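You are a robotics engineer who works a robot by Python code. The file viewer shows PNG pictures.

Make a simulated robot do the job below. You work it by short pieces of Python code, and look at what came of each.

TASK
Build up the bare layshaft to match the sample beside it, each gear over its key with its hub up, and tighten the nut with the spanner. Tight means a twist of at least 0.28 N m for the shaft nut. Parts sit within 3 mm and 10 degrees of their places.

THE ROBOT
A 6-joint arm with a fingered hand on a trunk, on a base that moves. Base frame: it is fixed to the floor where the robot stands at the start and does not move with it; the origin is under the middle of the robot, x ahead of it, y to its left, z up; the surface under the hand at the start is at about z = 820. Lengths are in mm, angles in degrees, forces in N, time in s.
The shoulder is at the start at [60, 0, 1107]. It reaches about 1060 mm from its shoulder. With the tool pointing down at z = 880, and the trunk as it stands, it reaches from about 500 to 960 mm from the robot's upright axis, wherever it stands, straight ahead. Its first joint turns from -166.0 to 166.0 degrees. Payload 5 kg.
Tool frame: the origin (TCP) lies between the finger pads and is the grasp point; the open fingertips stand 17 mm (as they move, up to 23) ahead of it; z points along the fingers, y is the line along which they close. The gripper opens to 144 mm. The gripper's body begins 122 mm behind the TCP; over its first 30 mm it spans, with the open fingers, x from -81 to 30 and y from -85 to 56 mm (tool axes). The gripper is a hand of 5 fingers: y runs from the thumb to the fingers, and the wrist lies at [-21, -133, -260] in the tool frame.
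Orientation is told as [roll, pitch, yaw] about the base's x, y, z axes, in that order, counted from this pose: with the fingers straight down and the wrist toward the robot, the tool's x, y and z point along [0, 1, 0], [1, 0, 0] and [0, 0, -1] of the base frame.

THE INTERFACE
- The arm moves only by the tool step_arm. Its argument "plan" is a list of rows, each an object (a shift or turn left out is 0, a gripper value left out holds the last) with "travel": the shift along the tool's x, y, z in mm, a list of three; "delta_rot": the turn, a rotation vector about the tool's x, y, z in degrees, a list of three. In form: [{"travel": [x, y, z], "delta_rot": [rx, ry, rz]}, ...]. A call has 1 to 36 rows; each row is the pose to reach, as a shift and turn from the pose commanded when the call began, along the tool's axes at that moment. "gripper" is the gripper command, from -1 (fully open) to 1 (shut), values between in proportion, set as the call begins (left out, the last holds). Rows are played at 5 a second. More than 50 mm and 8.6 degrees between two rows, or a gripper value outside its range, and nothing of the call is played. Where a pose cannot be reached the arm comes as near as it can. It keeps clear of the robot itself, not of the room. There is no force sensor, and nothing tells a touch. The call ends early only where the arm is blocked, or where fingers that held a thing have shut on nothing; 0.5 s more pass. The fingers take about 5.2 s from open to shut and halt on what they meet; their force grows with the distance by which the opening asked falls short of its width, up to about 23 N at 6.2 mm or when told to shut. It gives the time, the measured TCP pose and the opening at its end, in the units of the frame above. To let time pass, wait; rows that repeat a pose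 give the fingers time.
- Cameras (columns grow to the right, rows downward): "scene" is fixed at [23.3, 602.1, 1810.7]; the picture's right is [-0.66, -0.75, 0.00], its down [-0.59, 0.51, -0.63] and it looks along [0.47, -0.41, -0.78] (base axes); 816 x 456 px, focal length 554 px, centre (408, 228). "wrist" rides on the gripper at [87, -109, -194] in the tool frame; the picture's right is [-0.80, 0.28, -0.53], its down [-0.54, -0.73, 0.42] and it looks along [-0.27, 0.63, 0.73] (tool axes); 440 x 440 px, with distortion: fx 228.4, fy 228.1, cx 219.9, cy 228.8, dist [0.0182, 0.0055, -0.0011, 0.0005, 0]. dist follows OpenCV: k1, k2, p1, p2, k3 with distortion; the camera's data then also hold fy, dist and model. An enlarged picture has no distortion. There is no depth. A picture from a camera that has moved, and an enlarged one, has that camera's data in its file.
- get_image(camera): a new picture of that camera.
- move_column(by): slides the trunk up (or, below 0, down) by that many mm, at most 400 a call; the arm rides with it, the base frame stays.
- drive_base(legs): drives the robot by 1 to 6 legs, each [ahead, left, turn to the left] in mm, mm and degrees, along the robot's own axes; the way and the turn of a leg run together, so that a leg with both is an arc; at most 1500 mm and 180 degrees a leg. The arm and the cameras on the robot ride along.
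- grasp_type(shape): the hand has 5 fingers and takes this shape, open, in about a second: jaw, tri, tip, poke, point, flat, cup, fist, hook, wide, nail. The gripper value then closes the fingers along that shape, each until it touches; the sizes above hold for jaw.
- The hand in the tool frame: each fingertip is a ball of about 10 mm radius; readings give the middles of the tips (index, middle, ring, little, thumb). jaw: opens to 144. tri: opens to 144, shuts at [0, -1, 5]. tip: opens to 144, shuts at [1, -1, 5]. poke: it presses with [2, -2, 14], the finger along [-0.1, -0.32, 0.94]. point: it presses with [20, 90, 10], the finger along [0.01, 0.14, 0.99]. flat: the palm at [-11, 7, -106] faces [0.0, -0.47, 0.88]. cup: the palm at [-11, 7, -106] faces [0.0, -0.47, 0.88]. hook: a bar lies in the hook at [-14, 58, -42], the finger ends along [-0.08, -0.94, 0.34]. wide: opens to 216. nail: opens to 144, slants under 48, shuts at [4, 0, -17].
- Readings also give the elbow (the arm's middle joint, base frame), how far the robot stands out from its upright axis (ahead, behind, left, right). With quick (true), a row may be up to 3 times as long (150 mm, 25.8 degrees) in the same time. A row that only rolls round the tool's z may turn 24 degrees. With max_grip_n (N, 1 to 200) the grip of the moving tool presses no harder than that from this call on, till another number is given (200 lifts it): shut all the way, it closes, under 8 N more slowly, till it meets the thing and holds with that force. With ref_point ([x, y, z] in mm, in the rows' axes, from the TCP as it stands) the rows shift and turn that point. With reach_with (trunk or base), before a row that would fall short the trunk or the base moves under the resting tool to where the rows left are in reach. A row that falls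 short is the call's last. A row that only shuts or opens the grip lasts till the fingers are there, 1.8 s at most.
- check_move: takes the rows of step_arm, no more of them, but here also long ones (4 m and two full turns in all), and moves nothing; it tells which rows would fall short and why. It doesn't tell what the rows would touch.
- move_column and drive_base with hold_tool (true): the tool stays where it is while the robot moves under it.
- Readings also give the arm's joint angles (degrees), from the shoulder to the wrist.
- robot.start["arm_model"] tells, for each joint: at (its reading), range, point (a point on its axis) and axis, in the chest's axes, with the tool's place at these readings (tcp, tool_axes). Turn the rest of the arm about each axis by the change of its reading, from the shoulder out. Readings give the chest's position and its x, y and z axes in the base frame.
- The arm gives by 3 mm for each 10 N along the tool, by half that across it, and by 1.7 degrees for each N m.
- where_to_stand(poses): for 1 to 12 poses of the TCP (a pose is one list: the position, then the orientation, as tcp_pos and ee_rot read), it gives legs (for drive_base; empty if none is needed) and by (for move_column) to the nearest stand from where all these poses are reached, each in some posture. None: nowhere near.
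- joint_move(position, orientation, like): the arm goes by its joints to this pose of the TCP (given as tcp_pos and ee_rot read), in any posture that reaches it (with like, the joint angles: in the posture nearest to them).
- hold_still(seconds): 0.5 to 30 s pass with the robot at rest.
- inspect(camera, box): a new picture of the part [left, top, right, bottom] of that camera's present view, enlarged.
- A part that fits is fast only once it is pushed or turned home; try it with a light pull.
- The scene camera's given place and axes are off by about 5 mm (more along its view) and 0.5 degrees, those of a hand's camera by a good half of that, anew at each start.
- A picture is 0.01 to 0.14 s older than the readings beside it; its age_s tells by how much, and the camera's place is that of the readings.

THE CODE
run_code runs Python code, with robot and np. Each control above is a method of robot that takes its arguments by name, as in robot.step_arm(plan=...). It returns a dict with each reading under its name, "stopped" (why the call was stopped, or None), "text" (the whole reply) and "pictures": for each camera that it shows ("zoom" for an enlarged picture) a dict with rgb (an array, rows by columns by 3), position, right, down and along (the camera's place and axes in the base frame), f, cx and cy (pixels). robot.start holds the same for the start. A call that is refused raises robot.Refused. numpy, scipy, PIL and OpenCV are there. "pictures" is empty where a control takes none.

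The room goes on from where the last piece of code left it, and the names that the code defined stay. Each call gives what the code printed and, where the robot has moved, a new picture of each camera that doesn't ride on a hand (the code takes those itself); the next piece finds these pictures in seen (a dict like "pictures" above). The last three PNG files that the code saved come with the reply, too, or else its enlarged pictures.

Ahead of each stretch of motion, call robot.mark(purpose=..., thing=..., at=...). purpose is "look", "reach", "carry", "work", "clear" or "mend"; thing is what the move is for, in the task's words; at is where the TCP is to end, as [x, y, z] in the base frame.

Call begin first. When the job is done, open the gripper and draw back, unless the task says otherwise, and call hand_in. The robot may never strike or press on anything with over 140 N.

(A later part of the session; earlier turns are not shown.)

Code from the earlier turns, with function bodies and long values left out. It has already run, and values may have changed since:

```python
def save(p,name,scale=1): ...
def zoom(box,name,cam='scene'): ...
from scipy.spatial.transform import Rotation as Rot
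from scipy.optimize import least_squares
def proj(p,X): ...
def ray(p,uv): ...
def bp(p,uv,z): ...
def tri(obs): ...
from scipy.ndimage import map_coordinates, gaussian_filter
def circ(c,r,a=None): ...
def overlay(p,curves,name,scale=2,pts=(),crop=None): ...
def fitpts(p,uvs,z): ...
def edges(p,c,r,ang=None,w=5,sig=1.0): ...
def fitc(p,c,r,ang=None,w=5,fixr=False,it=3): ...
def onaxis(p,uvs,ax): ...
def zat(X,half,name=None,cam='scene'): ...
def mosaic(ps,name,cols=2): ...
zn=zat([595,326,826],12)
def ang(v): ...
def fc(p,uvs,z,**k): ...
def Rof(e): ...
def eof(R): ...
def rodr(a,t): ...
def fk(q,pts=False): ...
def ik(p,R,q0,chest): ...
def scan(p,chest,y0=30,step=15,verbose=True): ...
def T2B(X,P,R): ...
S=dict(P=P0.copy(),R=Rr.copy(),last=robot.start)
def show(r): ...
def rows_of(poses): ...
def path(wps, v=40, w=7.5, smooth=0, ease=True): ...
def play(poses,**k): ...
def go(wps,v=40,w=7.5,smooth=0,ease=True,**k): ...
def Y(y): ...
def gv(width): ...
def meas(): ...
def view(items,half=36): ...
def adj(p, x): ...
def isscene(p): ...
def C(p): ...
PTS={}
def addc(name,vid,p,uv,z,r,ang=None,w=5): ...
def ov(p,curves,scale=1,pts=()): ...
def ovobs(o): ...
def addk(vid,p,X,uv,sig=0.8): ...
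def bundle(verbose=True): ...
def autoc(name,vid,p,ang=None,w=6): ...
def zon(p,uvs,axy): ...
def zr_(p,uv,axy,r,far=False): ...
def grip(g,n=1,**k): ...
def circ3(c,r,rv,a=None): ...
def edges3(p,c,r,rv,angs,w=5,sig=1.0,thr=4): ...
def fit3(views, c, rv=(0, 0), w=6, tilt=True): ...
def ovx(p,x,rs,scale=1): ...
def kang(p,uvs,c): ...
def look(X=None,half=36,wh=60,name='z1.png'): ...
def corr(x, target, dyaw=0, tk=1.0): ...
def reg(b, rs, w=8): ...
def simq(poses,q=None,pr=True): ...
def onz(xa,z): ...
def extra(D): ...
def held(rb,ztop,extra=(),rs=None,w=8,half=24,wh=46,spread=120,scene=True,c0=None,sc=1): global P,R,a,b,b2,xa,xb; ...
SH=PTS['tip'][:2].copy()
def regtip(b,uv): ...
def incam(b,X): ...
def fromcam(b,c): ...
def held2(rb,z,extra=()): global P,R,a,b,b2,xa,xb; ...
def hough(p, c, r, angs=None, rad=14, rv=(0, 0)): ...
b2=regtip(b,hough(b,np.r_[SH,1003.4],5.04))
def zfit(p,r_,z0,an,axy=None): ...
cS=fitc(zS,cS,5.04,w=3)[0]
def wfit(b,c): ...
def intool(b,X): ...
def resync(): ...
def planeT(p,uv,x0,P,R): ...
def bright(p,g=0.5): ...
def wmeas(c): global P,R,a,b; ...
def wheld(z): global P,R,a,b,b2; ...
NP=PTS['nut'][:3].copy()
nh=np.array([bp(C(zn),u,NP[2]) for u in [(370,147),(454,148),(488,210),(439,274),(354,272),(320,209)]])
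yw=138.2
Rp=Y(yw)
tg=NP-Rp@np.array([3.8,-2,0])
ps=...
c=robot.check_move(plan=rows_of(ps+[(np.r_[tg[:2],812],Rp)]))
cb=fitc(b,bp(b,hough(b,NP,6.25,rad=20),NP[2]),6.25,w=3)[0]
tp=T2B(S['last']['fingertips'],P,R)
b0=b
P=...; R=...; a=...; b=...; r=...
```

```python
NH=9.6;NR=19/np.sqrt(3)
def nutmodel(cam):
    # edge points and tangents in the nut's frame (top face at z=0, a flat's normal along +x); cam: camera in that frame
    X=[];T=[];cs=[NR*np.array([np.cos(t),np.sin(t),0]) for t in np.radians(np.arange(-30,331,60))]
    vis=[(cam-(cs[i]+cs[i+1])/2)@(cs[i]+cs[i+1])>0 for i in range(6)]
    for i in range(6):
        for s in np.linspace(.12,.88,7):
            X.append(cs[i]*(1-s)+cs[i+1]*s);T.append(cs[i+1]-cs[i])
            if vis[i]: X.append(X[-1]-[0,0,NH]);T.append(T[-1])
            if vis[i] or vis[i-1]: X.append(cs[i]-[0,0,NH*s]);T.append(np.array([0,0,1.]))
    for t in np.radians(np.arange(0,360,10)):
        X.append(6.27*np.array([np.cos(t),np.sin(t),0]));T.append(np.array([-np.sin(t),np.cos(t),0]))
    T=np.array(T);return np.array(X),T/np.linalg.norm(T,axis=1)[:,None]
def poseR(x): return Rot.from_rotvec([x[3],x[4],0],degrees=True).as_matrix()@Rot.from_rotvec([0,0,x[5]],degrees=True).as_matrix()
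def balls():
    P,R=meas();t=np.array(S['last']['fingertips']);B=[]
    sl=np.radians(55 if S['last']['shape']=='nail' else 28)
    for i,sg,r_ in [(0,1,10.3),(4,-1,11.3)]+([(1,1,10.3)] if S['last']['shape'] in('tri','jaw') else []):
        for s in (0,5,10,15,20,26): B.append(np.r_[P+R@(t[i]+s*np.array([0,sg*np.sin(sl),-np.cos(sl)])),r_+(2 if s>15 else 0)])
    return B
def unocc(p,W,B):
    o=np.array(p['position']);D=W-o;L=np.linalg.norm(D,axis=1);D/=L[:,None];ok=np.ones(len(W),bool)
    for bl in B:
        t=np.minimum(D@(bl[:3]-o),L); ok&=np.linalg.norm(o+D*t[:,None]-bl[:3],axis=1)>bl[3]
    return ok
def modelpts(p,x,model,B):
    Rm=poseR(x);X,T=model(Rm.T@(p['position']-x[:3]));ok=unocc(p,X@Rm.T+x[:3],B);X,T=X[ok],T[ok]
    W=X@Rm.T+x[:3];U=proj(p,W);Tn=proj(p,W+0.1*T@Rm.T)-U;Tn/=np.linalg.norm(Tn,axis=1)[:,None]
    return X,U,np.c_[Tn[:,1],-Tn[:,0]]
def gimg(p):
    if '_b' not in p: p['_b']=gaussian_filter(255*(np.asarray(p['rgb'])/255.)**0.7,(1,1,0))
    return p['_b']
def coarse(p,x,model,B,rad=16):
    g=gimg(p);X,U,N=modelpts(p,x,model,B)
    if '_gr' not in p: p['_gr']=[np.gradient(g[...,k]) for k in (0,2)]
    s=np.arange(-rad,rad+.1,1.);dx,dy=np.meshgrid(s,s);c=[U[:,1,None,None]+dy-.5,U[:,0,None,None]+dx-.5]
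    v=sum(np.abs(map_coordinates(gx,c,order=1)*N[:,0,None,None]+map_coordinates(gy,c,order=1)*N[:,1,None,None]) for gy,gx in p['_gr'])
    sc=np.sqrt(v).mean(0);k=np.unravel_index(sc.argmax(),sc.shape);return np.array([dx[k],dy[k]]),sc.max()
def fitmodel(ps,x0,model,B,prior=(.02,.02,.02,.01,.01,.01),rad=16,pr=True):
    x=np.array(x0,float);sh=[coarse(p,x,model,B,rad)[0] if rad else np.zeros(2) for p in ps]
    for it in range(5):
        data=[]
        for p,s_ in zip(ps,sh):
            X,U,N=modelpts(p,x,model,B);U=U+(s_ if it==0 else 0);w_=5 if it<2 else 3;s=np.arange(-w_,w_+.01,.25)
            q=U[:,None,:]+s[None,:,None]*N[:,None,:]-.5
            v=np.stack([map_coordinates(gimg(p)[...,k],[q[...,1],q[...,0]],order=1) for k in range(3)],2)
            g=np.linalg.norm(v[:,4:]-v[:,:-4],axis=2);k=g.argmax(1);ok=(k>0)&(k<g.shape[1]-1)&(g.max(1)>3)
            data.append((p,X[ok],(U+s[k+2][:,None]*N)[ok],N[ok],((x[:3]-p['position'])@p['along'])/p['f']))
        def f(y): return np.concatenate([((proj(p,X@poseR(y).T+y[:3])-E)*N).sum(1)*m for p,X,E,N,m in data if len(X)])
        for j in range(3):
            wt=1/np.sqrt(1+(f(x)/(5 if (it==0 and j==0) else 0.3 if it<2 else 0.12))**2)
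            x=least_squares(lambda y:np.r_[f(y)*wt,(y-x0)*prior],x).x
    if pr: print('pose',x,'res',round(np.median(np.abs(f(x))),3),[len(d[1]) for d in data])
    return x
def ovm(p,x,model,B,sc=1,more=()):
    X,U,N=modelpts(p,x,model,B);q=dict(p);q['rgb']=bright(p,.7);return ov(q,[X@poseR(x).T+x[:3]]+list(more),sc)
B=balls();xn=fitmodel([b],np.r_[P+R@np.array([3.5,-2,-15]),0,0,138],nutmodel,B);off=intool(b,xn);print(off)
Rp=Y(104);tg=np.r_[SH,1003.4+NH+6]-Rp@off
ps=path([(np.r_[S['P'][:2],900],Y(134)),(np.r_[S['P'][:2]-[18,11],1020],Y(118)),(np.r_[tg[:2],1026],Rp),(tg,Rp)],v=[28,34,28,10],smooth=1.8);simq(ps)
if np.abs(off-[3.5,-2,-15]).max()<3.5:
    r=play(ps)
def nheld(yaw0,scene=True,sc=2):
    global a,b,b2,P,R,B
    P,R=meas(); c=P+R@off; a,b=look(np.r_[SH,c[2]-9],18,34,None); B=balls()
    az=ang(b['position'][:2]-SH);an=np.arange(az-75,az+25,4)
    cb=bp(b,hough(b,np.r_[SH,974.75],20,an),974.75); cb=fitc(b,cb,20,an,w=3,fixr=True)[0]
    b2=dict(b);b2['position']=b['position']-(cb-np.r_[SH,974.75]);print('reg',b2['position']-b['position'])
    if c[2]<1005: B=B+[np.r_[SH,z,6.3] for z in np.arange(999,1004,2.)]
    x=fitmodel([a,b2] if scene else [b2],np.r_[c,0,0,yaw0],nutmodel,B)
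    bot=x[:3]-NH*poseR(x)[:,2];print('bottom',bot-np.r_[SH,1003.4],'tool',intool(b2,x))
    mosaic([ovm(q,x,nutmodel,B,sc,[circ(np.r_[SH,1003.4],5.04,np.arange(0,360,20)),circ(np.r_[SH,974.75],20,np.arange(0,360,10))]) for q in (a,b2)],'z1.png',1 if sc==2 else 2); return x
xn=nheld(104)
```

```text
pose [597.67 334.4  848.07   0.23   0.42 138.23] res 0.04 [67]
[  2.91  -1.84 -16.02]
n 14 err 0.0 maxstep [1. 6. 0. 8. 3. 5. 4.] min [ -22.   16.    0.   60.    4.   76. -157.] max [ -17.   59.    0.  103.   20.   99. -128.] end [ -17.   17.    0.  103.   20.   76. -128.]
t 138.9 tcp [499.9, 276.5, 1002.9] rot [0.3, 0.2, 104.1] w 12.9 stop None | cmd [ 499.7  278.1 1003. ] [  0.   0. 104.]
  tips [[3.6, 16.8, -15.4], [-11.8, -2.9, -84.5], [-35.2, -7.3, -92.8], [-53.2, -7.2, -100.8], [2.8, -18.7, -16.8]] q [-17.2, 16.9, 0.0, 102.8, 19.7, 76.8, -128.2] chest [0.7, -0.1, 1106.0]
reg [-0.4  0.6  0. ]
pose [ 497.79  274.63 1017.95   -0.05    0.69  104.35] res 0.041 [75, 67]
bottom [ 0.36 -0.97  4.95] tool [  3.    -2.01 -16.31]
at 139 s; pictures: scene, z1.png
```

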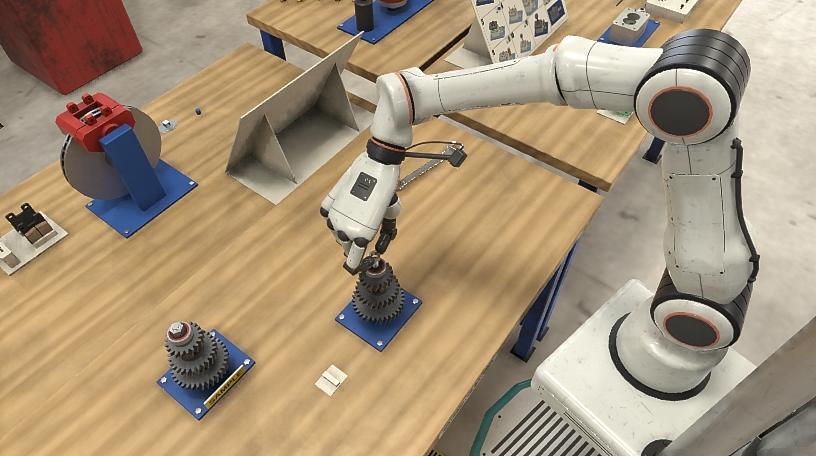

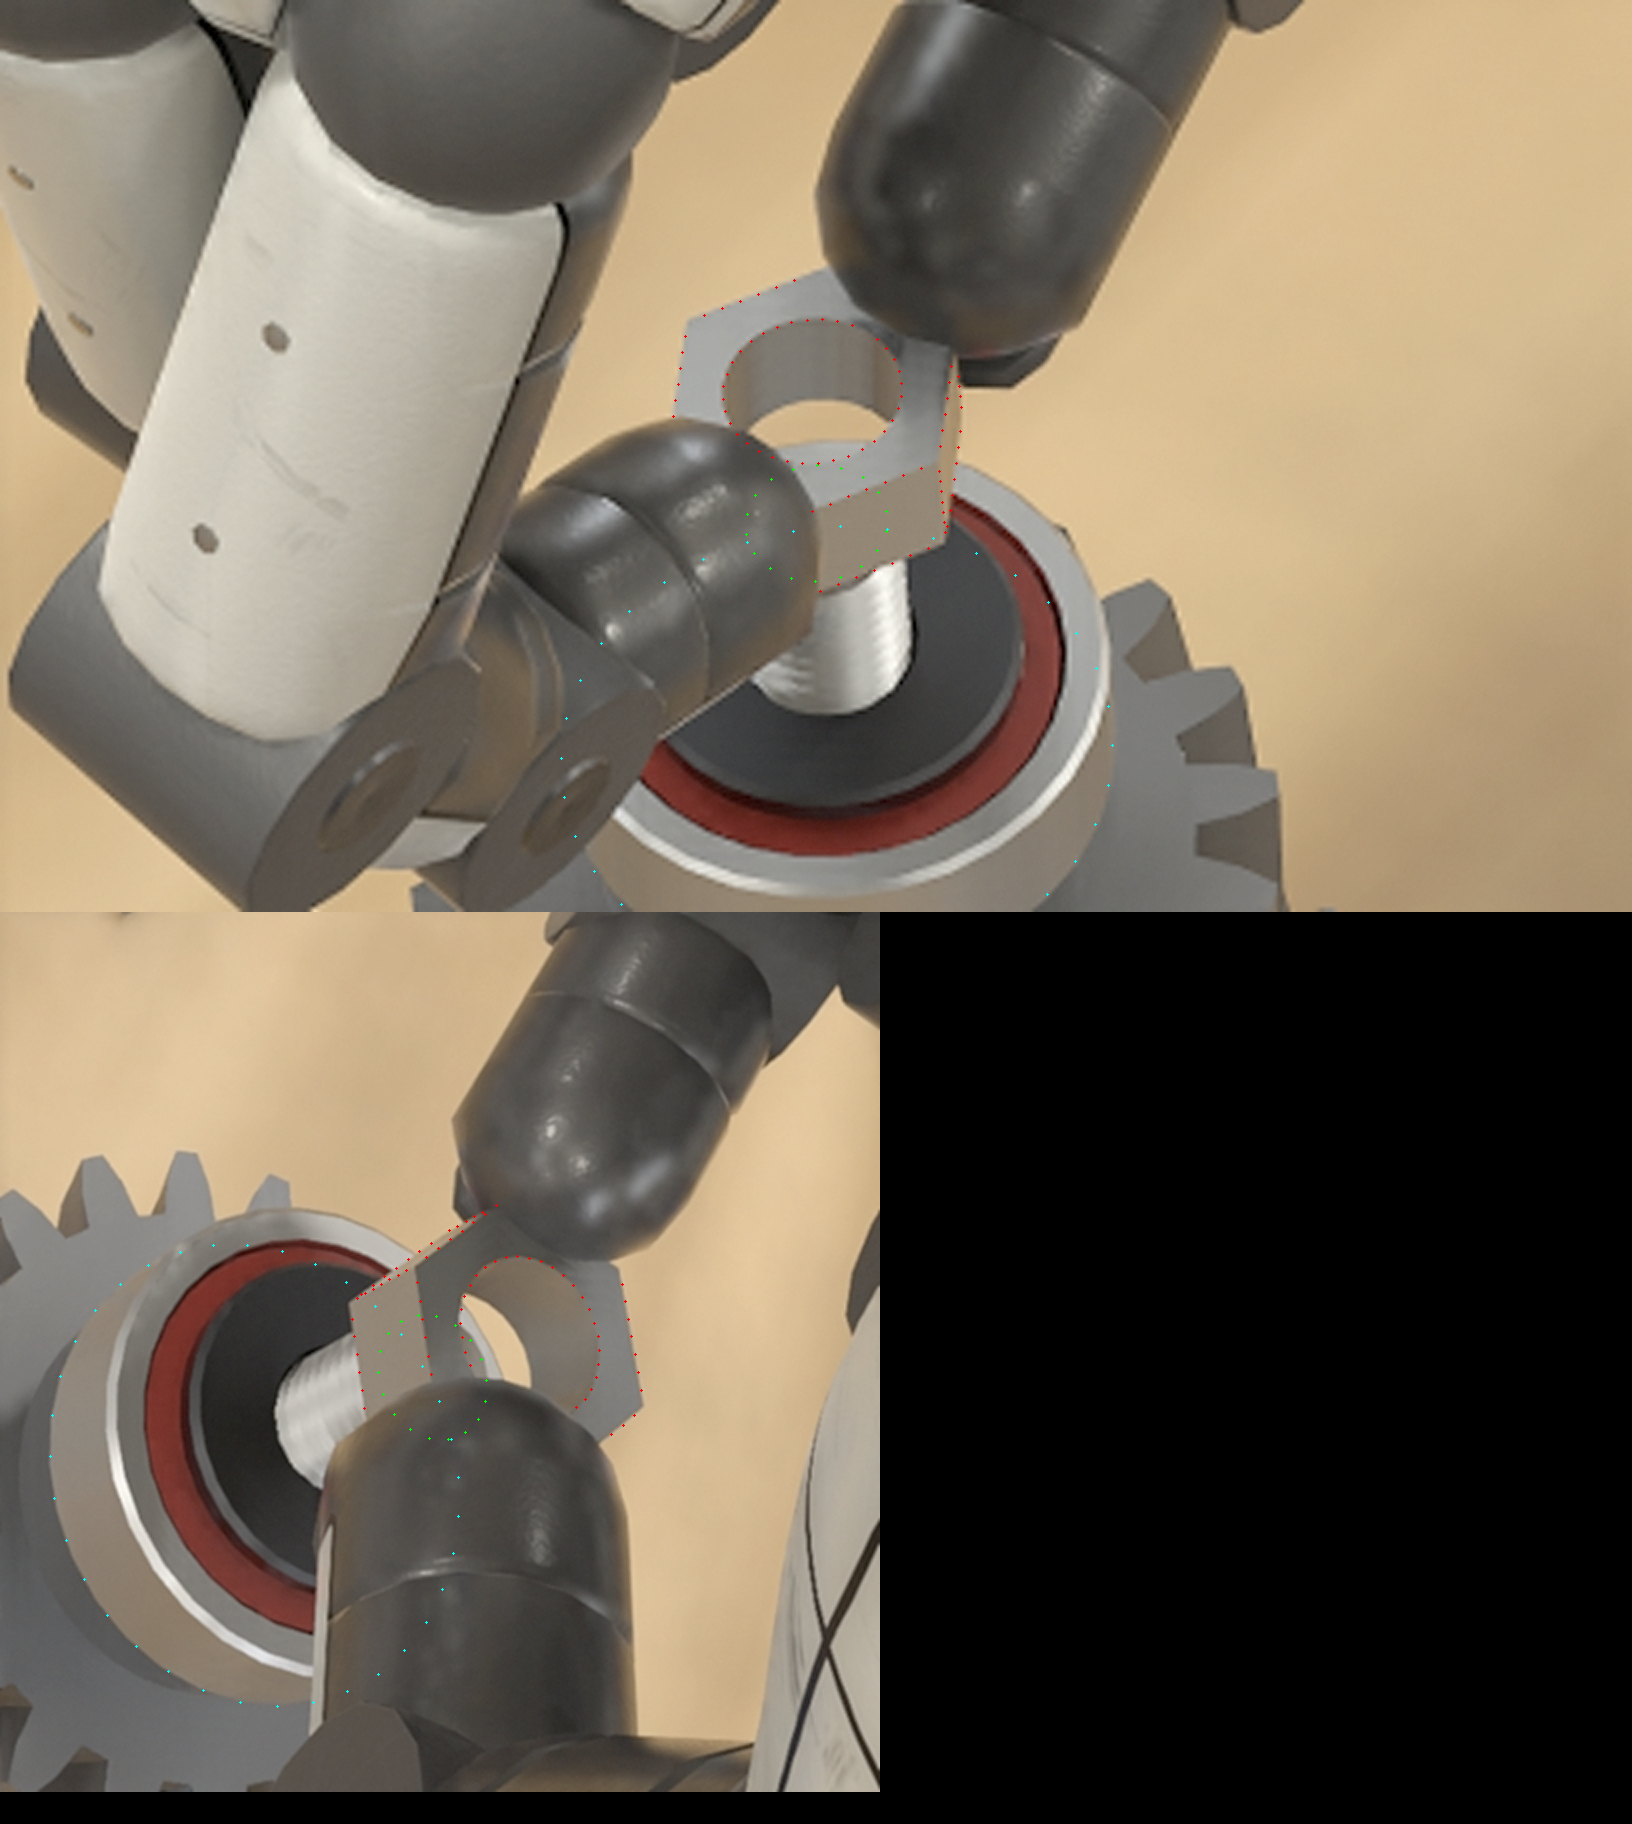

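```python
off=np.array([3.0,-2.0,-16.2])
r=go([corr(xn,np.r_[SH,1003.4+NH+1.5],0,0.6),corr(xn,np.r_[SH,1003.4+NH-2.8],0,0.6)],v=[2,1.5])
xn=nheld(104,sc=1)
```

```text
t 140.4 tcp [497.7, 278.9, 995.7] rot [-0.2, 0.0, 104.1] w 12.9 stop None | cmd [499.3 279.1 995.2] [ -0.4   0.1 104. ]
  tips [[3.6, 16.8, -15.4], [-11.8, -2.9, -84.5], [-35.2, -7.3, -92.8], [-53.2, -7.2, -100.8], [2.8, -18.7, -16.8]] q [-17.3, 17.1, 0.0, 103.9, 21.0, 75.3, -128.9] chest [0.6, -0.1, 1106.0]
reg [1.21 0.93 0.  ]
pose [ 496.25  275.99 1009.88    0.77   -1.65  104.11] res 0.039 [68, 57]
bottom [-0.79  0.52 -3.12] tool [  2.54  -1.4  -15.36]
at 140 s; pictures: scene, z1.png
```

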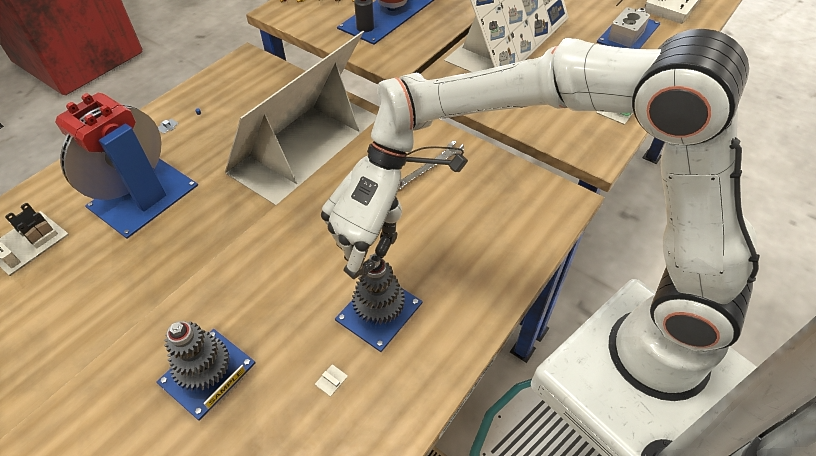

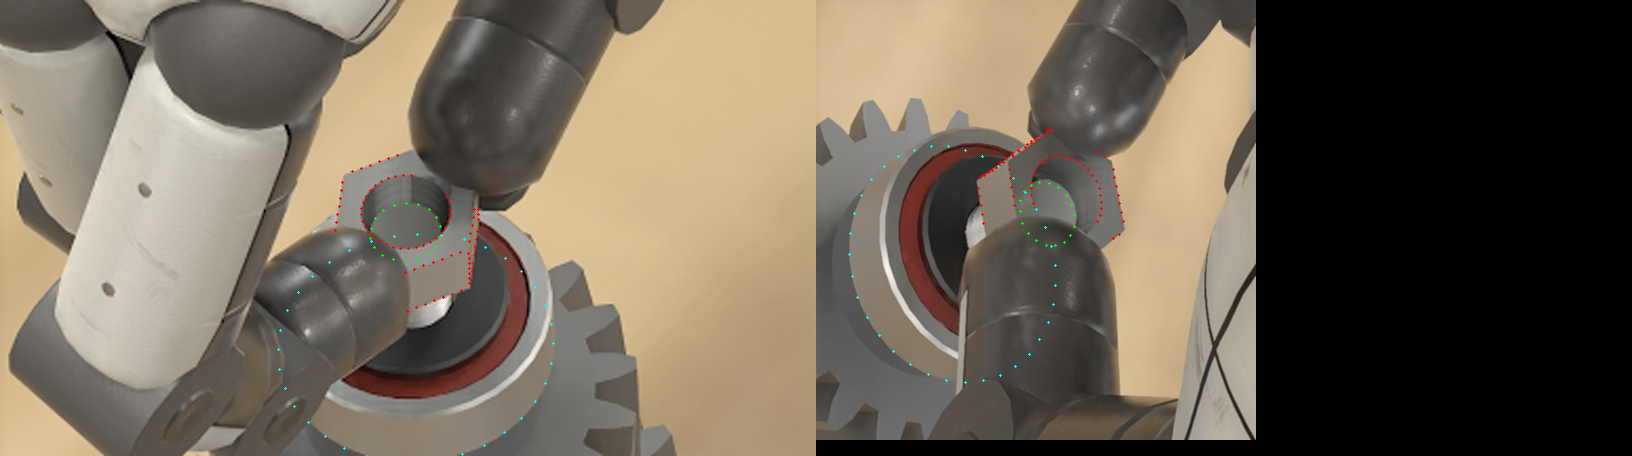

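```python
r=go([(S['P']+[0.6,-0.3,-3.2],S['R'])],v=1.6)
xn=nheld(104,sc=1)
```

```text
t 141.4 tcp [500.4, 277.8, 992.2] rot [-0.1, 0.0, 104.1] w 12.9 stop None | cmd [499.9 278.8 992. ] [ -0.4   0.1 104. ]
  tips [[3.6, 16.8, -15.4], [-11.8, -2.9, -84.5], [-35.2, -7.3, -92.8], [-53.2, -7.2, -100.8], [2.8, -18.7, -16.8]] q [-17.2, 17.4, 0.0, 103.8, 21.1, 75.2, -129.1] chest [0.8, -0.1, 1106.0]
reg [0.41 1.53 0.  ]
pose [ 497.19  275.44 1007.05    0.26    0.35  104.32] res 0.039 [77, 68]
bottom [-0.18 -0.11 -5.95] tool [  2.83  -1.73 -15.82]
at 141 s; pictures: scene, z1.png
```

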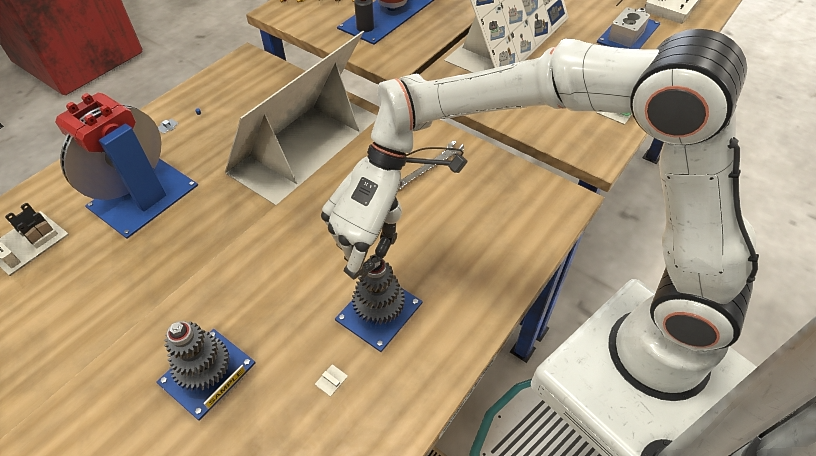

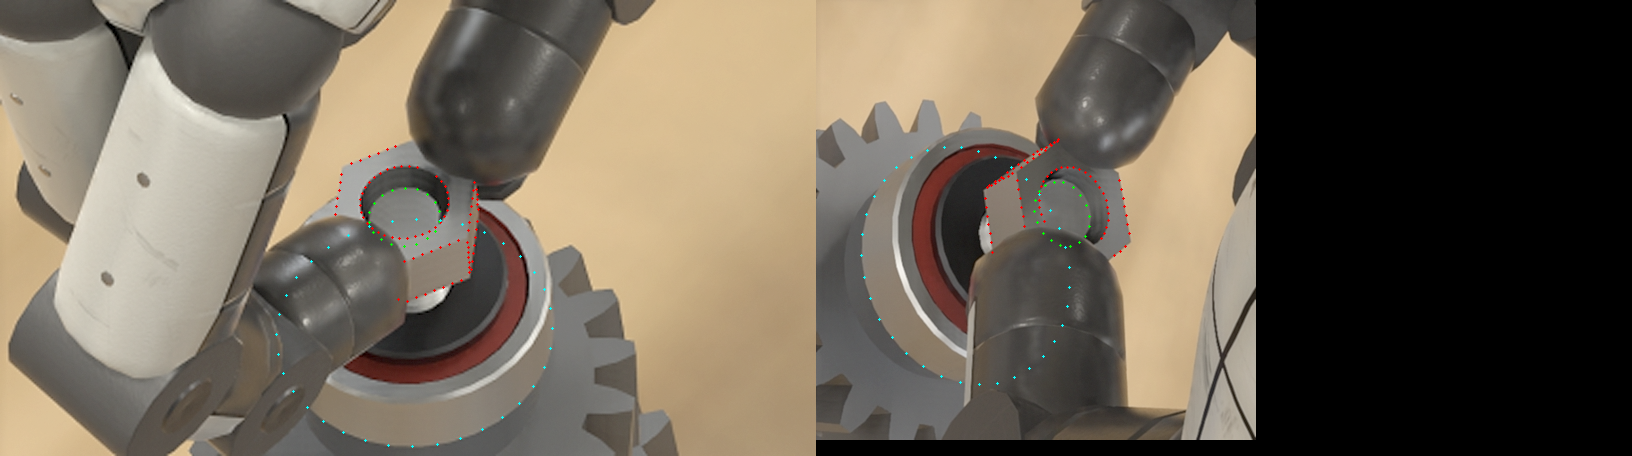

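```python
r=go([(S['P']+[0,0,-4],S['R'])],v=1.6)
xn=nheld(104,sc=1)
```

```text
t 142.3 tcp [499.3, 277.6, 989.6] rot [-0.2, 0.0, 104.1] w 13.4 stop None | cmd [499.9 278.8 988. ] [ -0.4   0.1 104. ]
  tips [[3.6, 16.8, -15.4], [-11.8, -2.9, -84.5], [-35.2, -7.3, -92.8], [-53.2, -7.2, -100.8], [4.0, -19.5, -17.9]] q [-17.2, 17.6, 0.0, 103.9, 21.4, 74.8, -129.2] chest [0.4, -0.3, 1106.1]
reg [1.1  0.34 0.  ]
pose [ 496.98  275.84 1005.79   -0.74   -0.32  103.87] res 0.039 [79, 69]
bottom [-0.28  0.12 -7.21] tool [  2.78  -1.1  -15.84]
at 142 s; pictures: scene, z1.png
```

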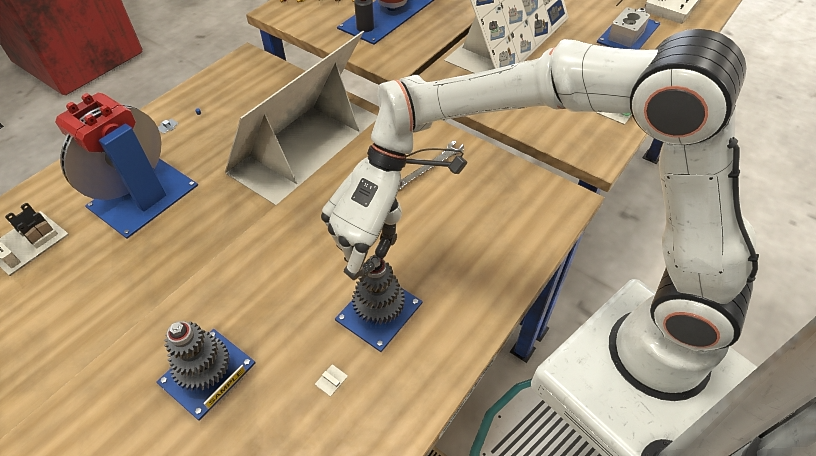

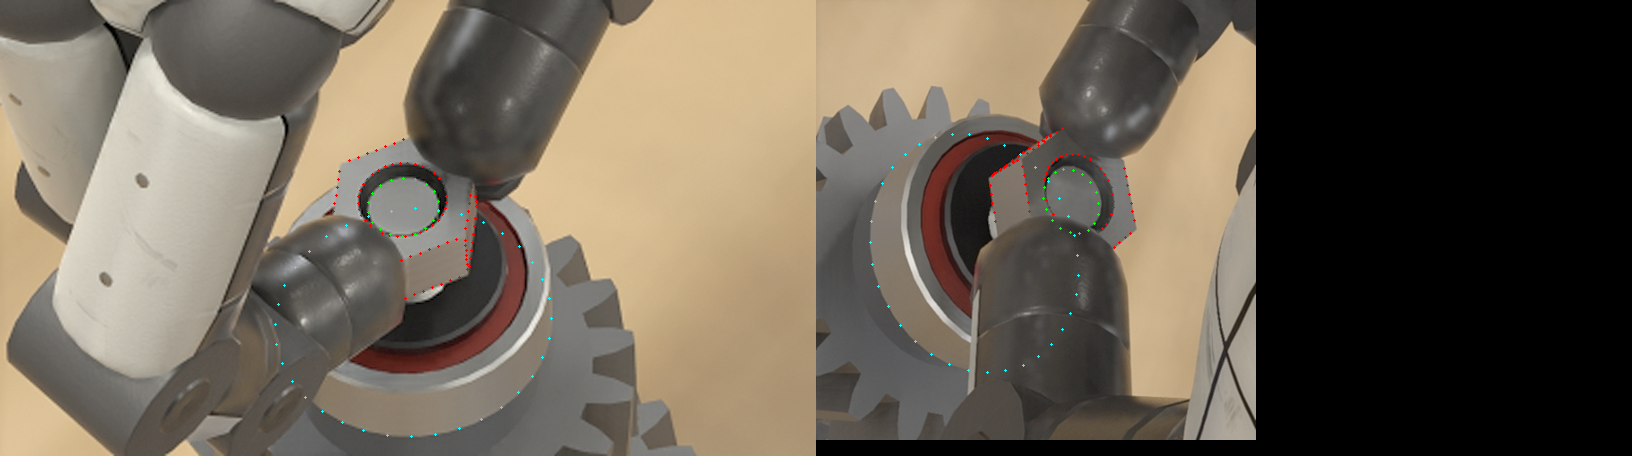

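```python
def npose(yaw,ztop,o=None,d=(0,0)):
    Rp=Y(yaw); return np.r_[SH+d,ztop]-Rp@(off if o is None else o),Rp
off=np.array([2.9,-1.6,-15.9])
Q=simq([npose(y,1003) for y in np.arange(100,-241,-10)],pr=False);print(np.c_[np.arange(100,-241,-10),Q[1:]][18:].round(0))
Q=simq([npose(y,1003) for y in np.arange(110,161,10)],pr=False);print(Q[1:].round(0))
d0=(S['P']+S['R']@off)-np.r_[SH,0];print(d0)
robot.mark(purpose='work',thing='shaft nut',at=[float(SH[0]),float(SH[1]),987])
ys=np.linspace(104,44,9)[1:]
r=play([npose(y,1004.3-(104-y)/360*2,d=d0[:2]*(y-44)/60) for y in ys],max_grip_n=8)
xn=nheld(44,sc=1)
```

```text
[[ -80.  -46.   25.    0.   95.  -62.  103.  102.]
 [ -90.  -45.   28.    0.   90.  -61.  110.  105.]
 [-100.  -43.   30.    0.   86.  -60.  116.  108.]
 [-110.  -42.   33.    0.   82.  -59.  122.  112.]
 [-120.  -40.   35.    0.   78.  -57.  127.  116.]
 [-130.  -38.   37.    0.   75.  -55.  131.  121.]
 [-140.  -36.   38.    0.   73.  -52.  134.  127.]
 [-150.  -34.   39.    0.   72.  -48.  135.  134.]
 [-160.  -32.   39.    0.   72.  -42.  134.  142.]
 [-170.  -30.   39.    0.   72.  -36.  131.  151.]
 [-180.  -28.   38.    0.   74.  -28.  127.  161.]
 [-190.  -26.   36.    0.   76.  -21.  122.  171.]
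 [-200.  -22.   38.    0.   75.  -18.  124.  172.]
 [-210.  -19.   39.    0.   74.  -15.  126.  172.]
 [-220.  -15.   38.    0.   77.  -10.  125.  172.]
 [-230.   -9.   31.    0.   91.    4.  113.  172.]
 [-240.   -5.   24.    0.  109.   24.   94.  172.]]
[[ -18.   20.    0.  101.   18.   79. -134.]
 [ -18.   23.    0.   96.   13.   87. -143.]
 [ -19.   26.    0.   92.    7.   95. -151.]
 [ -21.   29.    0.   87.    0.  102. -160.]
 [ -22.   32.    0.   83.   -7.  109. -169.]
 [ -26.   32.    0.   82.  -12.  110. -172.]]
[   0.07    0.9  1003.92]
t 144.6 tcp [500.4, 274.0, 988.4] rot [-0.1, 0.0, 43.7] w 13.8 stop None | cmd [500.5 274.6 988.1] [ 0.  0. 44.]
  tips [[3.6, 16.8, -15.4], [-11.8, -2.9, -84.5], [-35.8, -5.9, -93.3], [-53.2, -7.2, -100.8], [4.0, -19.5, -17.9]] q [-24.9, 0.0, 0.0, 126.2, 26.3, 24.5, -52.1] chest [0.5, 1.2, 1105.6]
reg [1.28 1.8  0.  ]
pose [ 496.78  275.93 1005.64   -0.05    0.55   44.32] res 0.074 [78, 64]
bottom [-0.63  0.32 -7.36] tool [  3.98  -1.96 -18.03]
at 145 s; pictures: scene, z1.png
```

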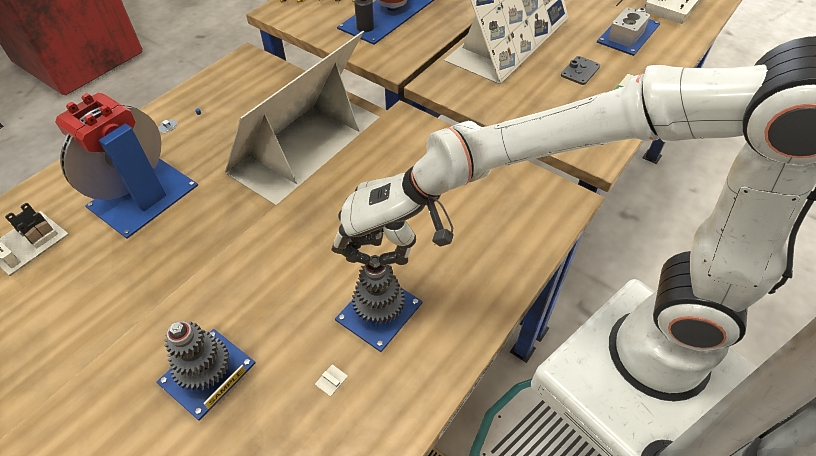

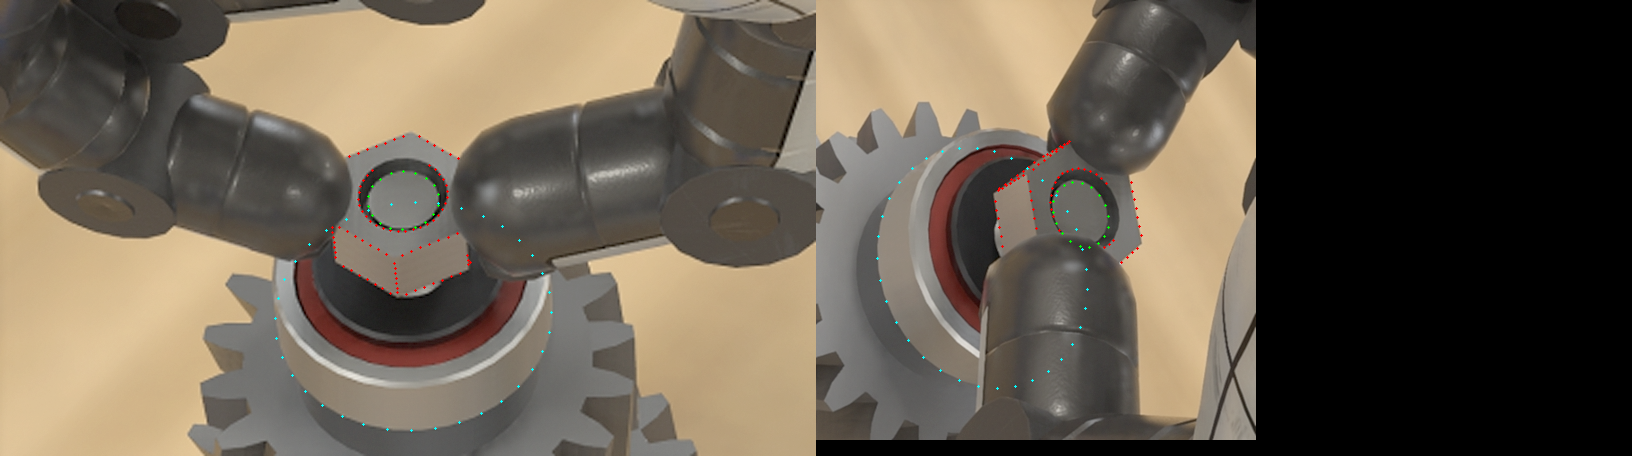

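```python
def nutz(yaw0,z0,scene=True,wrist=True,name='z1.png'):
    global a,b,b2,P,R,B
    P,R=meas(); a,b=look(np.r_[SH,z0-4],16,34,None); B=balls()+[np.r_[SH,z,6.2] for z in np.arange(z0+1,1002,1.5)]
    pr=(30,30,.02,30,30,.01); out={}; ims=[]
    def best(p):
        ys=yaw0+np.arange(-30,30,3.); sc=[coarse(p,np.r_[SH,z0,0,0,y],nutmodel,B,10)[1] for y in ys]; return ys[int(np.argmax(sc))]
    if scene:
        out['a']=fitmodel([a],np.r_[SH,z0,0,0,best(a)],nutmodel,B,pr,rad=10,pr=False); ims.append(ovm(a,out['a'],nutmodel,B))
    else: ims.append(a['rgb'])
    if wrist:
        az=ang(b['position'][:2]-SH);an=np.arange(az-75,az+25,4)
        cb=bp(b,hough(b,np.r_[SH,974.75],20,an,rad=18),974.75); cb=fitc(b,cb,20,an,w=3,fixr=True)[0]
        b2=dict(b);b2['position']=b['position']-(cb-np.r_[SH,974.75])
        out['b']=fitmodel([b2],np.r_[SH,z0,0,0,best(b2)],nutmodel,B,(2,2,.02,30,30,.01),rad=10,pr=False); ims.append(ovm(b2,out['b'],nutmodel,B,1,[circ(np.r_[SH,1003.4],5.04,np.arange(0,360,20))]))
        print('nut in tool',intool(b2,out['b']))
    print({k:(round(v[2],2),round(v[5],1)) for k,v in out.items()})
    if name: mosaic(ims,name)
    return out
o=nutz(44,1005.5,name=None)
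ys=np.linspace(44,-176,27)[1:]
r=play([npose(y,1004.3-(44-y)/360*1.75) for y in ys])
o=nutz(-176,1004.4)
```

```text
nut in tool [  3.65  -1.57 -17.04]
{'a': (np.float64(1004.87), np.float64(44.8)), 'b': (np.float64(1004.65), np.float64(45.0))}
t 150.6 tcp [494.5, 278.2, 988.7] rot [0.8, -0.1, -176.3] w 12.9 stop None | cmd [495.5 278.4 987.3] [   0.    0. -176.]
  tips [[4.7, 14.8, -15.7], [-11.8, -2.9, -84.5], [-35.8, -5.9, -93.3], [-53.2, -7.2, -100.8], [2.3, -19.9, -17.9]] q [-28.6, 37.8, 0.0, 73.5, -31.9, 129.2, 157.6] chest [1.1, 1.4, 1107.4]
nut in tool [  1.68  -2.11 -15.85]
{'a': (np.float64(1004.32), np.float64(-188.6)), 'b': (np.float64(1004.57), np.float64(-172.2))}
at 151 s; pictures: scene, z1.png
```

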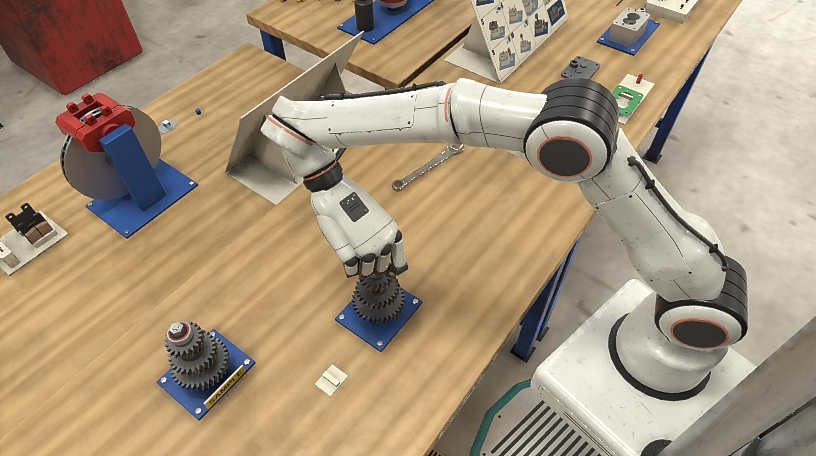

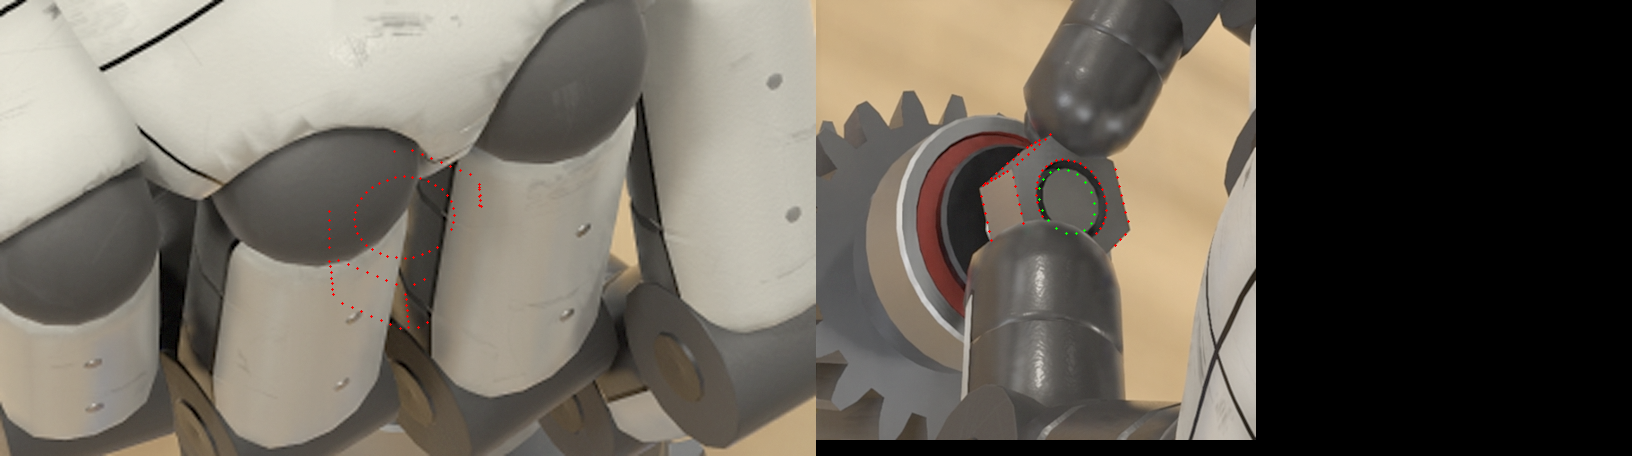

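```python
def nutz(yaw0,z0,scene=False,name='z1.png'):
    global a,b,b2,P,R,B
    P,R=meas(); a,b=look(np.r_[SH,z0-3],16,30,None); B=balls()+[np.r_[SH,z,6.2] for z in np.arange(z0+5,1002,1.)]
    out={}; ims=[]
    def best(p):
        ys=yaw0+np.arange(-30,30,3.); sc=[coarse(p,np.r_[SH,z0,0,0,y],nutmodel,B,10)[1] for y in ys]; return ys[int(np.argmax(sc))]
    if scene:
        out['a']=fitmodel([a],np.r_[SH,z0,0,0,best(a)],nutmodel,B,(30,30,.02,30,30,.01),rad=10,pr=False); ims.append(ovm(a,out['a'],nutmodel,B))
    else: ims.append(a['rgb'])
    az=ang(b['position'][:2]-SH);an=np.arange(az-75,az+25,4)
    cb=bp(b,hough(b,np.r_[SH,974.75],20,an,rad=20),974.75)
    b2=dict(b);b2['position']=b['position']-(cb-np.r_[SH,974.75])
    an=np.arange(az+90,az+350,5);cb=fitc(b2,bp(b2,hough(b2,np.r_[SH,1003.4],5.04,an,rad=5),1003.4),5.04,an,w=2.5,fixr=True)[0]
    b2['position']=b2['position']-(cb-np.r_[SH,1003.4])
    out['b']=fitmodel([b2],np.r_[SH,z0,0,0,best(b2)],nutmodel,B,(30,30,.02,30,30,.01),rad=10,pr=False); ims.append(ovm(b2,out['b'],nutmodel,B,1,[circ(np.r_[SH,1003.4],5.04,np.arange(0,360,20))]))
    print('nut in tool',intool(b2,out['b']),{k:(float(round(v[2],2)),float(round(v[5],1))) for k,v in out.items()})
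    if name: mosaic(ims,name)
    return out
o=nutz(-174,1003.9,name='z2.png')
def roll(dyaw,step,**k):
    # turn about the nut's axis by dyaw (base sense), eased, slower where the wrist joints run fastest
    y0=eof(S['R'])[2]; y0=y0-360 if y0>165 else y0
    ys=[];y=0;i=0
    while abs(y)<abs(dyaw)-1e-6:
        s=min(step*(1-0.42*np.exp(-((y0+y+np.sign(dyaw)*6-30)/28)**2)),6+7*i,max(5,0.6*(abs(dyaw)-abs(y))),abs(dyaw)-abs(y)); y+=np.sign(dyaw)*s; ys.append(y); i+=1
    plan=[dict(delta_rot=[0,0,float(-y)]) for y in ys]
    r=robot.step_arm(plan=plan,ref_point=[float(v) for v in off],**k)
    c=S['P']+S['R']@off; S['R']=S['R']@Rot.from_rotvec([0,0,-dyaw],degrees=True).as_matrix(); S['P']=c-S['R']@off; S['last']=r
    if r['stopped']: print(r['text'])
    show(r); return r
r=grip(gv(30))
ny=o['b'][5]
r=roll(ny+300+176,20)
o=nutz(ny+300,o['b'][2])
```

```text
nut in tool [  1.22  -1.65 -14.98] {'b': (1003.7, -172.7)}
t 152.1 tcp [495.0, 276.7, 987.2] rot [0.0, 0.0, -176.1] w 31.3 stop None | cmd [495.5 278.4 987.3] [   0.    0. -176.]
  tips [[2.7, 26.3, -16.0], [-11.6, -6.1, -67.8], [-36.2, -8.7, -79.7], [-51.6, -10.1, -90.8], [2.8, -26.9, -17.5]] q [-28.4, 37.7, 0.0, 73.8, -31.3, 128.5, 157.2] chest [1.1, 1.2, 1107.4]
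t 157.2 tcp [499.0, 277.7, 986.1] rot [-0.1, 0.1, 127.4] w 30.5 stop None | cmd [498.7 278.6 987.3] [  0.    0.  127.3]
  tips [[3.3, 25.4, -16.2], [-12.9, -4.8, -67.0], [-36.2, -9.8, -78.0], [-52.1, -11.9, -87.4], [2.8, -26.9, -17.5]] q [-18.9, 25.2, 0.0, 93.4, 8.3, 92.5, -149.2] chest [0.1, 1.9, 1107.0]
nut in tool [  1.84  -0.09 -17.16] {'b': (1003.68, 127.7)}
at 157 s; pictures: scene, z2.png, z1.png
```

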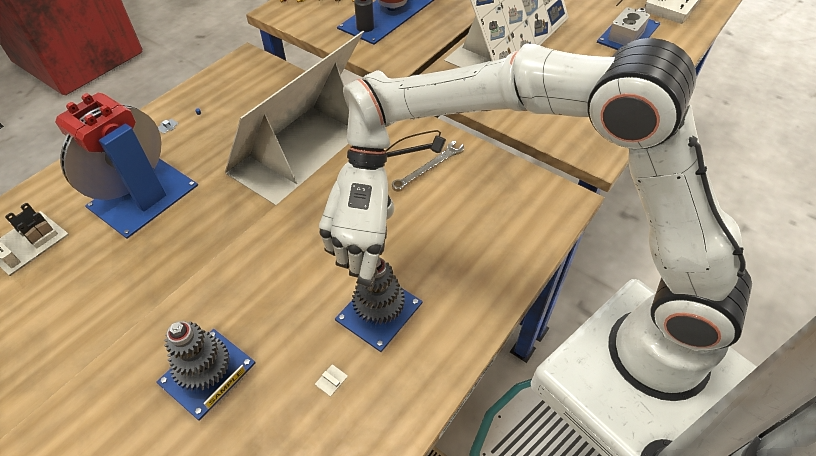

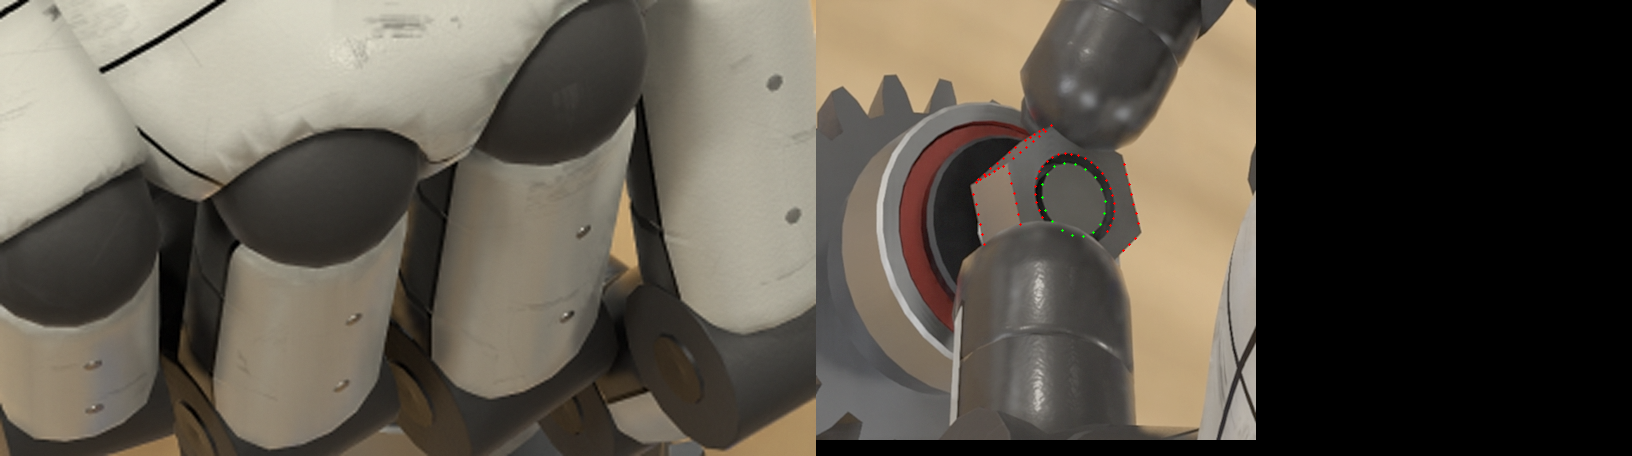

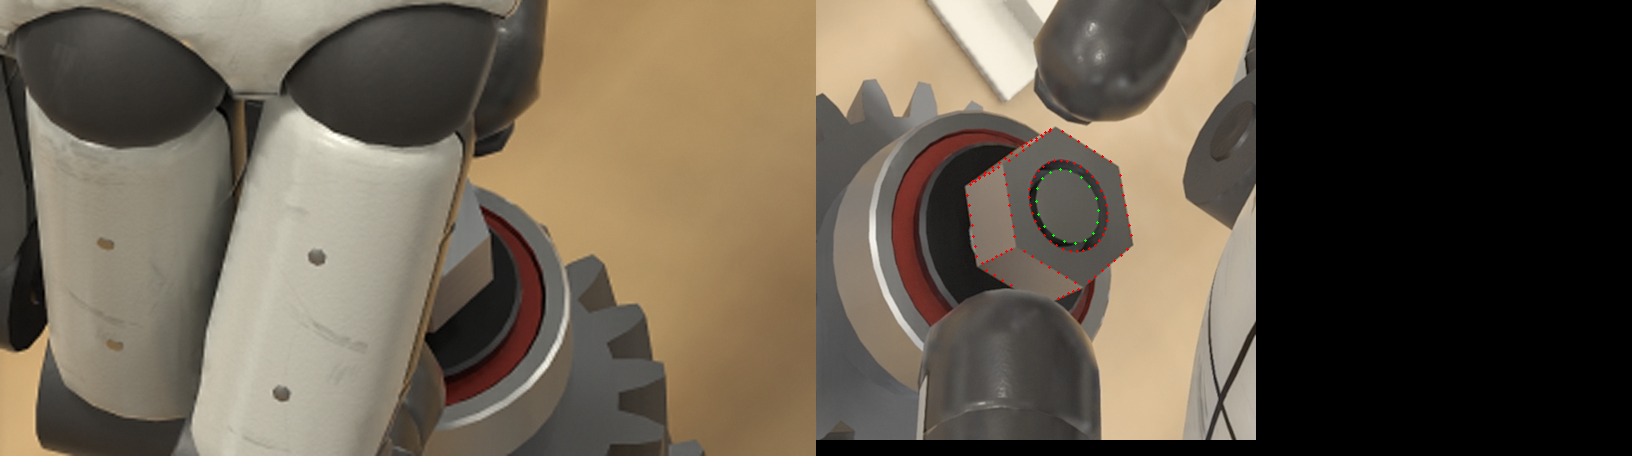

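```python
zS=C(zat([608,597,996],16));BS=[np.r_[cS[:2],z,6.2] for z in (1000,)]
ys=np.arange(0,60,2.);sc=[coarse(zS,np.r_[cS[:2],998.4,0,0,y],nutmodel,BS,8)[1] for y in ys]
xs=fitmodel([zS],np.r_[cS[:2]-[0.08,-0.1],998.4,0,0,ys[np.argmax(sc)]],nutmodel,BS,(30,30,.02,30,30,.01),rad=8)
mosaic([ovm(zS,xs,nutmodel,BS)],'z2.png',1)
def play1(poses,**k):
    # one call, with turns past 180 degrees unwrapped
    rows=rows_of(poses);prev=np.zeros(3)
    for q in rows:
        v=np.array(q['delta_rot']);n=np.linalg.norm(v)
        if n>1:
            alt=v*(n-360)/n
            if np.linalg.norm(alt-prev)<np.linalg.norm(v-prev): v=alt
        q['delta_rot']=[float(t) for t in v];prev=v
    r=robot.step_arm(plan=rows,**k);S['P'],S['R']=poses[-1][0].copy(),poses[-1][1].copy();S['last']=r
    if r['stopped']: print(r['text'])
    show(r);return r
def stroke(y0,y1,z0):
    n=int(np.ceil(abs(y1-y0)/8.55));return play1([npose(y,z0-(y0-y)/360*1.75) for y in np.linspace(y0,y1,n+1)[1:]])
r=grip(1,max_grip_n=8)
off=np.array([2.7,-1.4,-16.0])
r=stroke(127.3,-179,1003.5)
o=nutz(-177,1002.2)
```

```text
pose [611.15 606.96 999.07  -0.     0.    42.59] res 0.087 [87]
t 158.9 tcp [498.6, 278.2, 985.7] rot [0.0, 0.2, 127.3] w 13.7 stop None | cmd [498.7 278.6 987.3] [  0.    0.  127.3]
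  tips [[3.5, 16.9, -16.2], [-12.1, -5.0, -76.2], [-34.9, -10.2, -86.0], [-50.5, -10.3, -95.1], [2.3, -20.3, -17.7]] q [-19.0, 25.3, 0.0, 93.4, 8.3, 92.4, -148.9] chest [-0.0, 2.2, 1107.0]
t 166.8 tcp [494.1, 278.4, 986.9] rot [0.5, -0.7, -179.5] w 13.1 stop None | cmd [495.9 278.3 986. ] [   0.    0. -179.]
  tips [[4.6, 15.1, -15.3], [-12.4, -3.4, -82.4], [-35.9, -5.7, -93.1], [-53.0, -7.2, -100.0], [2.3, -20.3, -17.7]] q [-27.9, 37.9, 0.0, 73.8, -29.2, 127.9, 160.5] chest [0.7, 1.3, 1106.2]
nut in tool [  2.71  -1.74 -16.54] {'b': (1002.14, -173.2)}
at 167 s; pictures: scene, z2.png, z1.png
```

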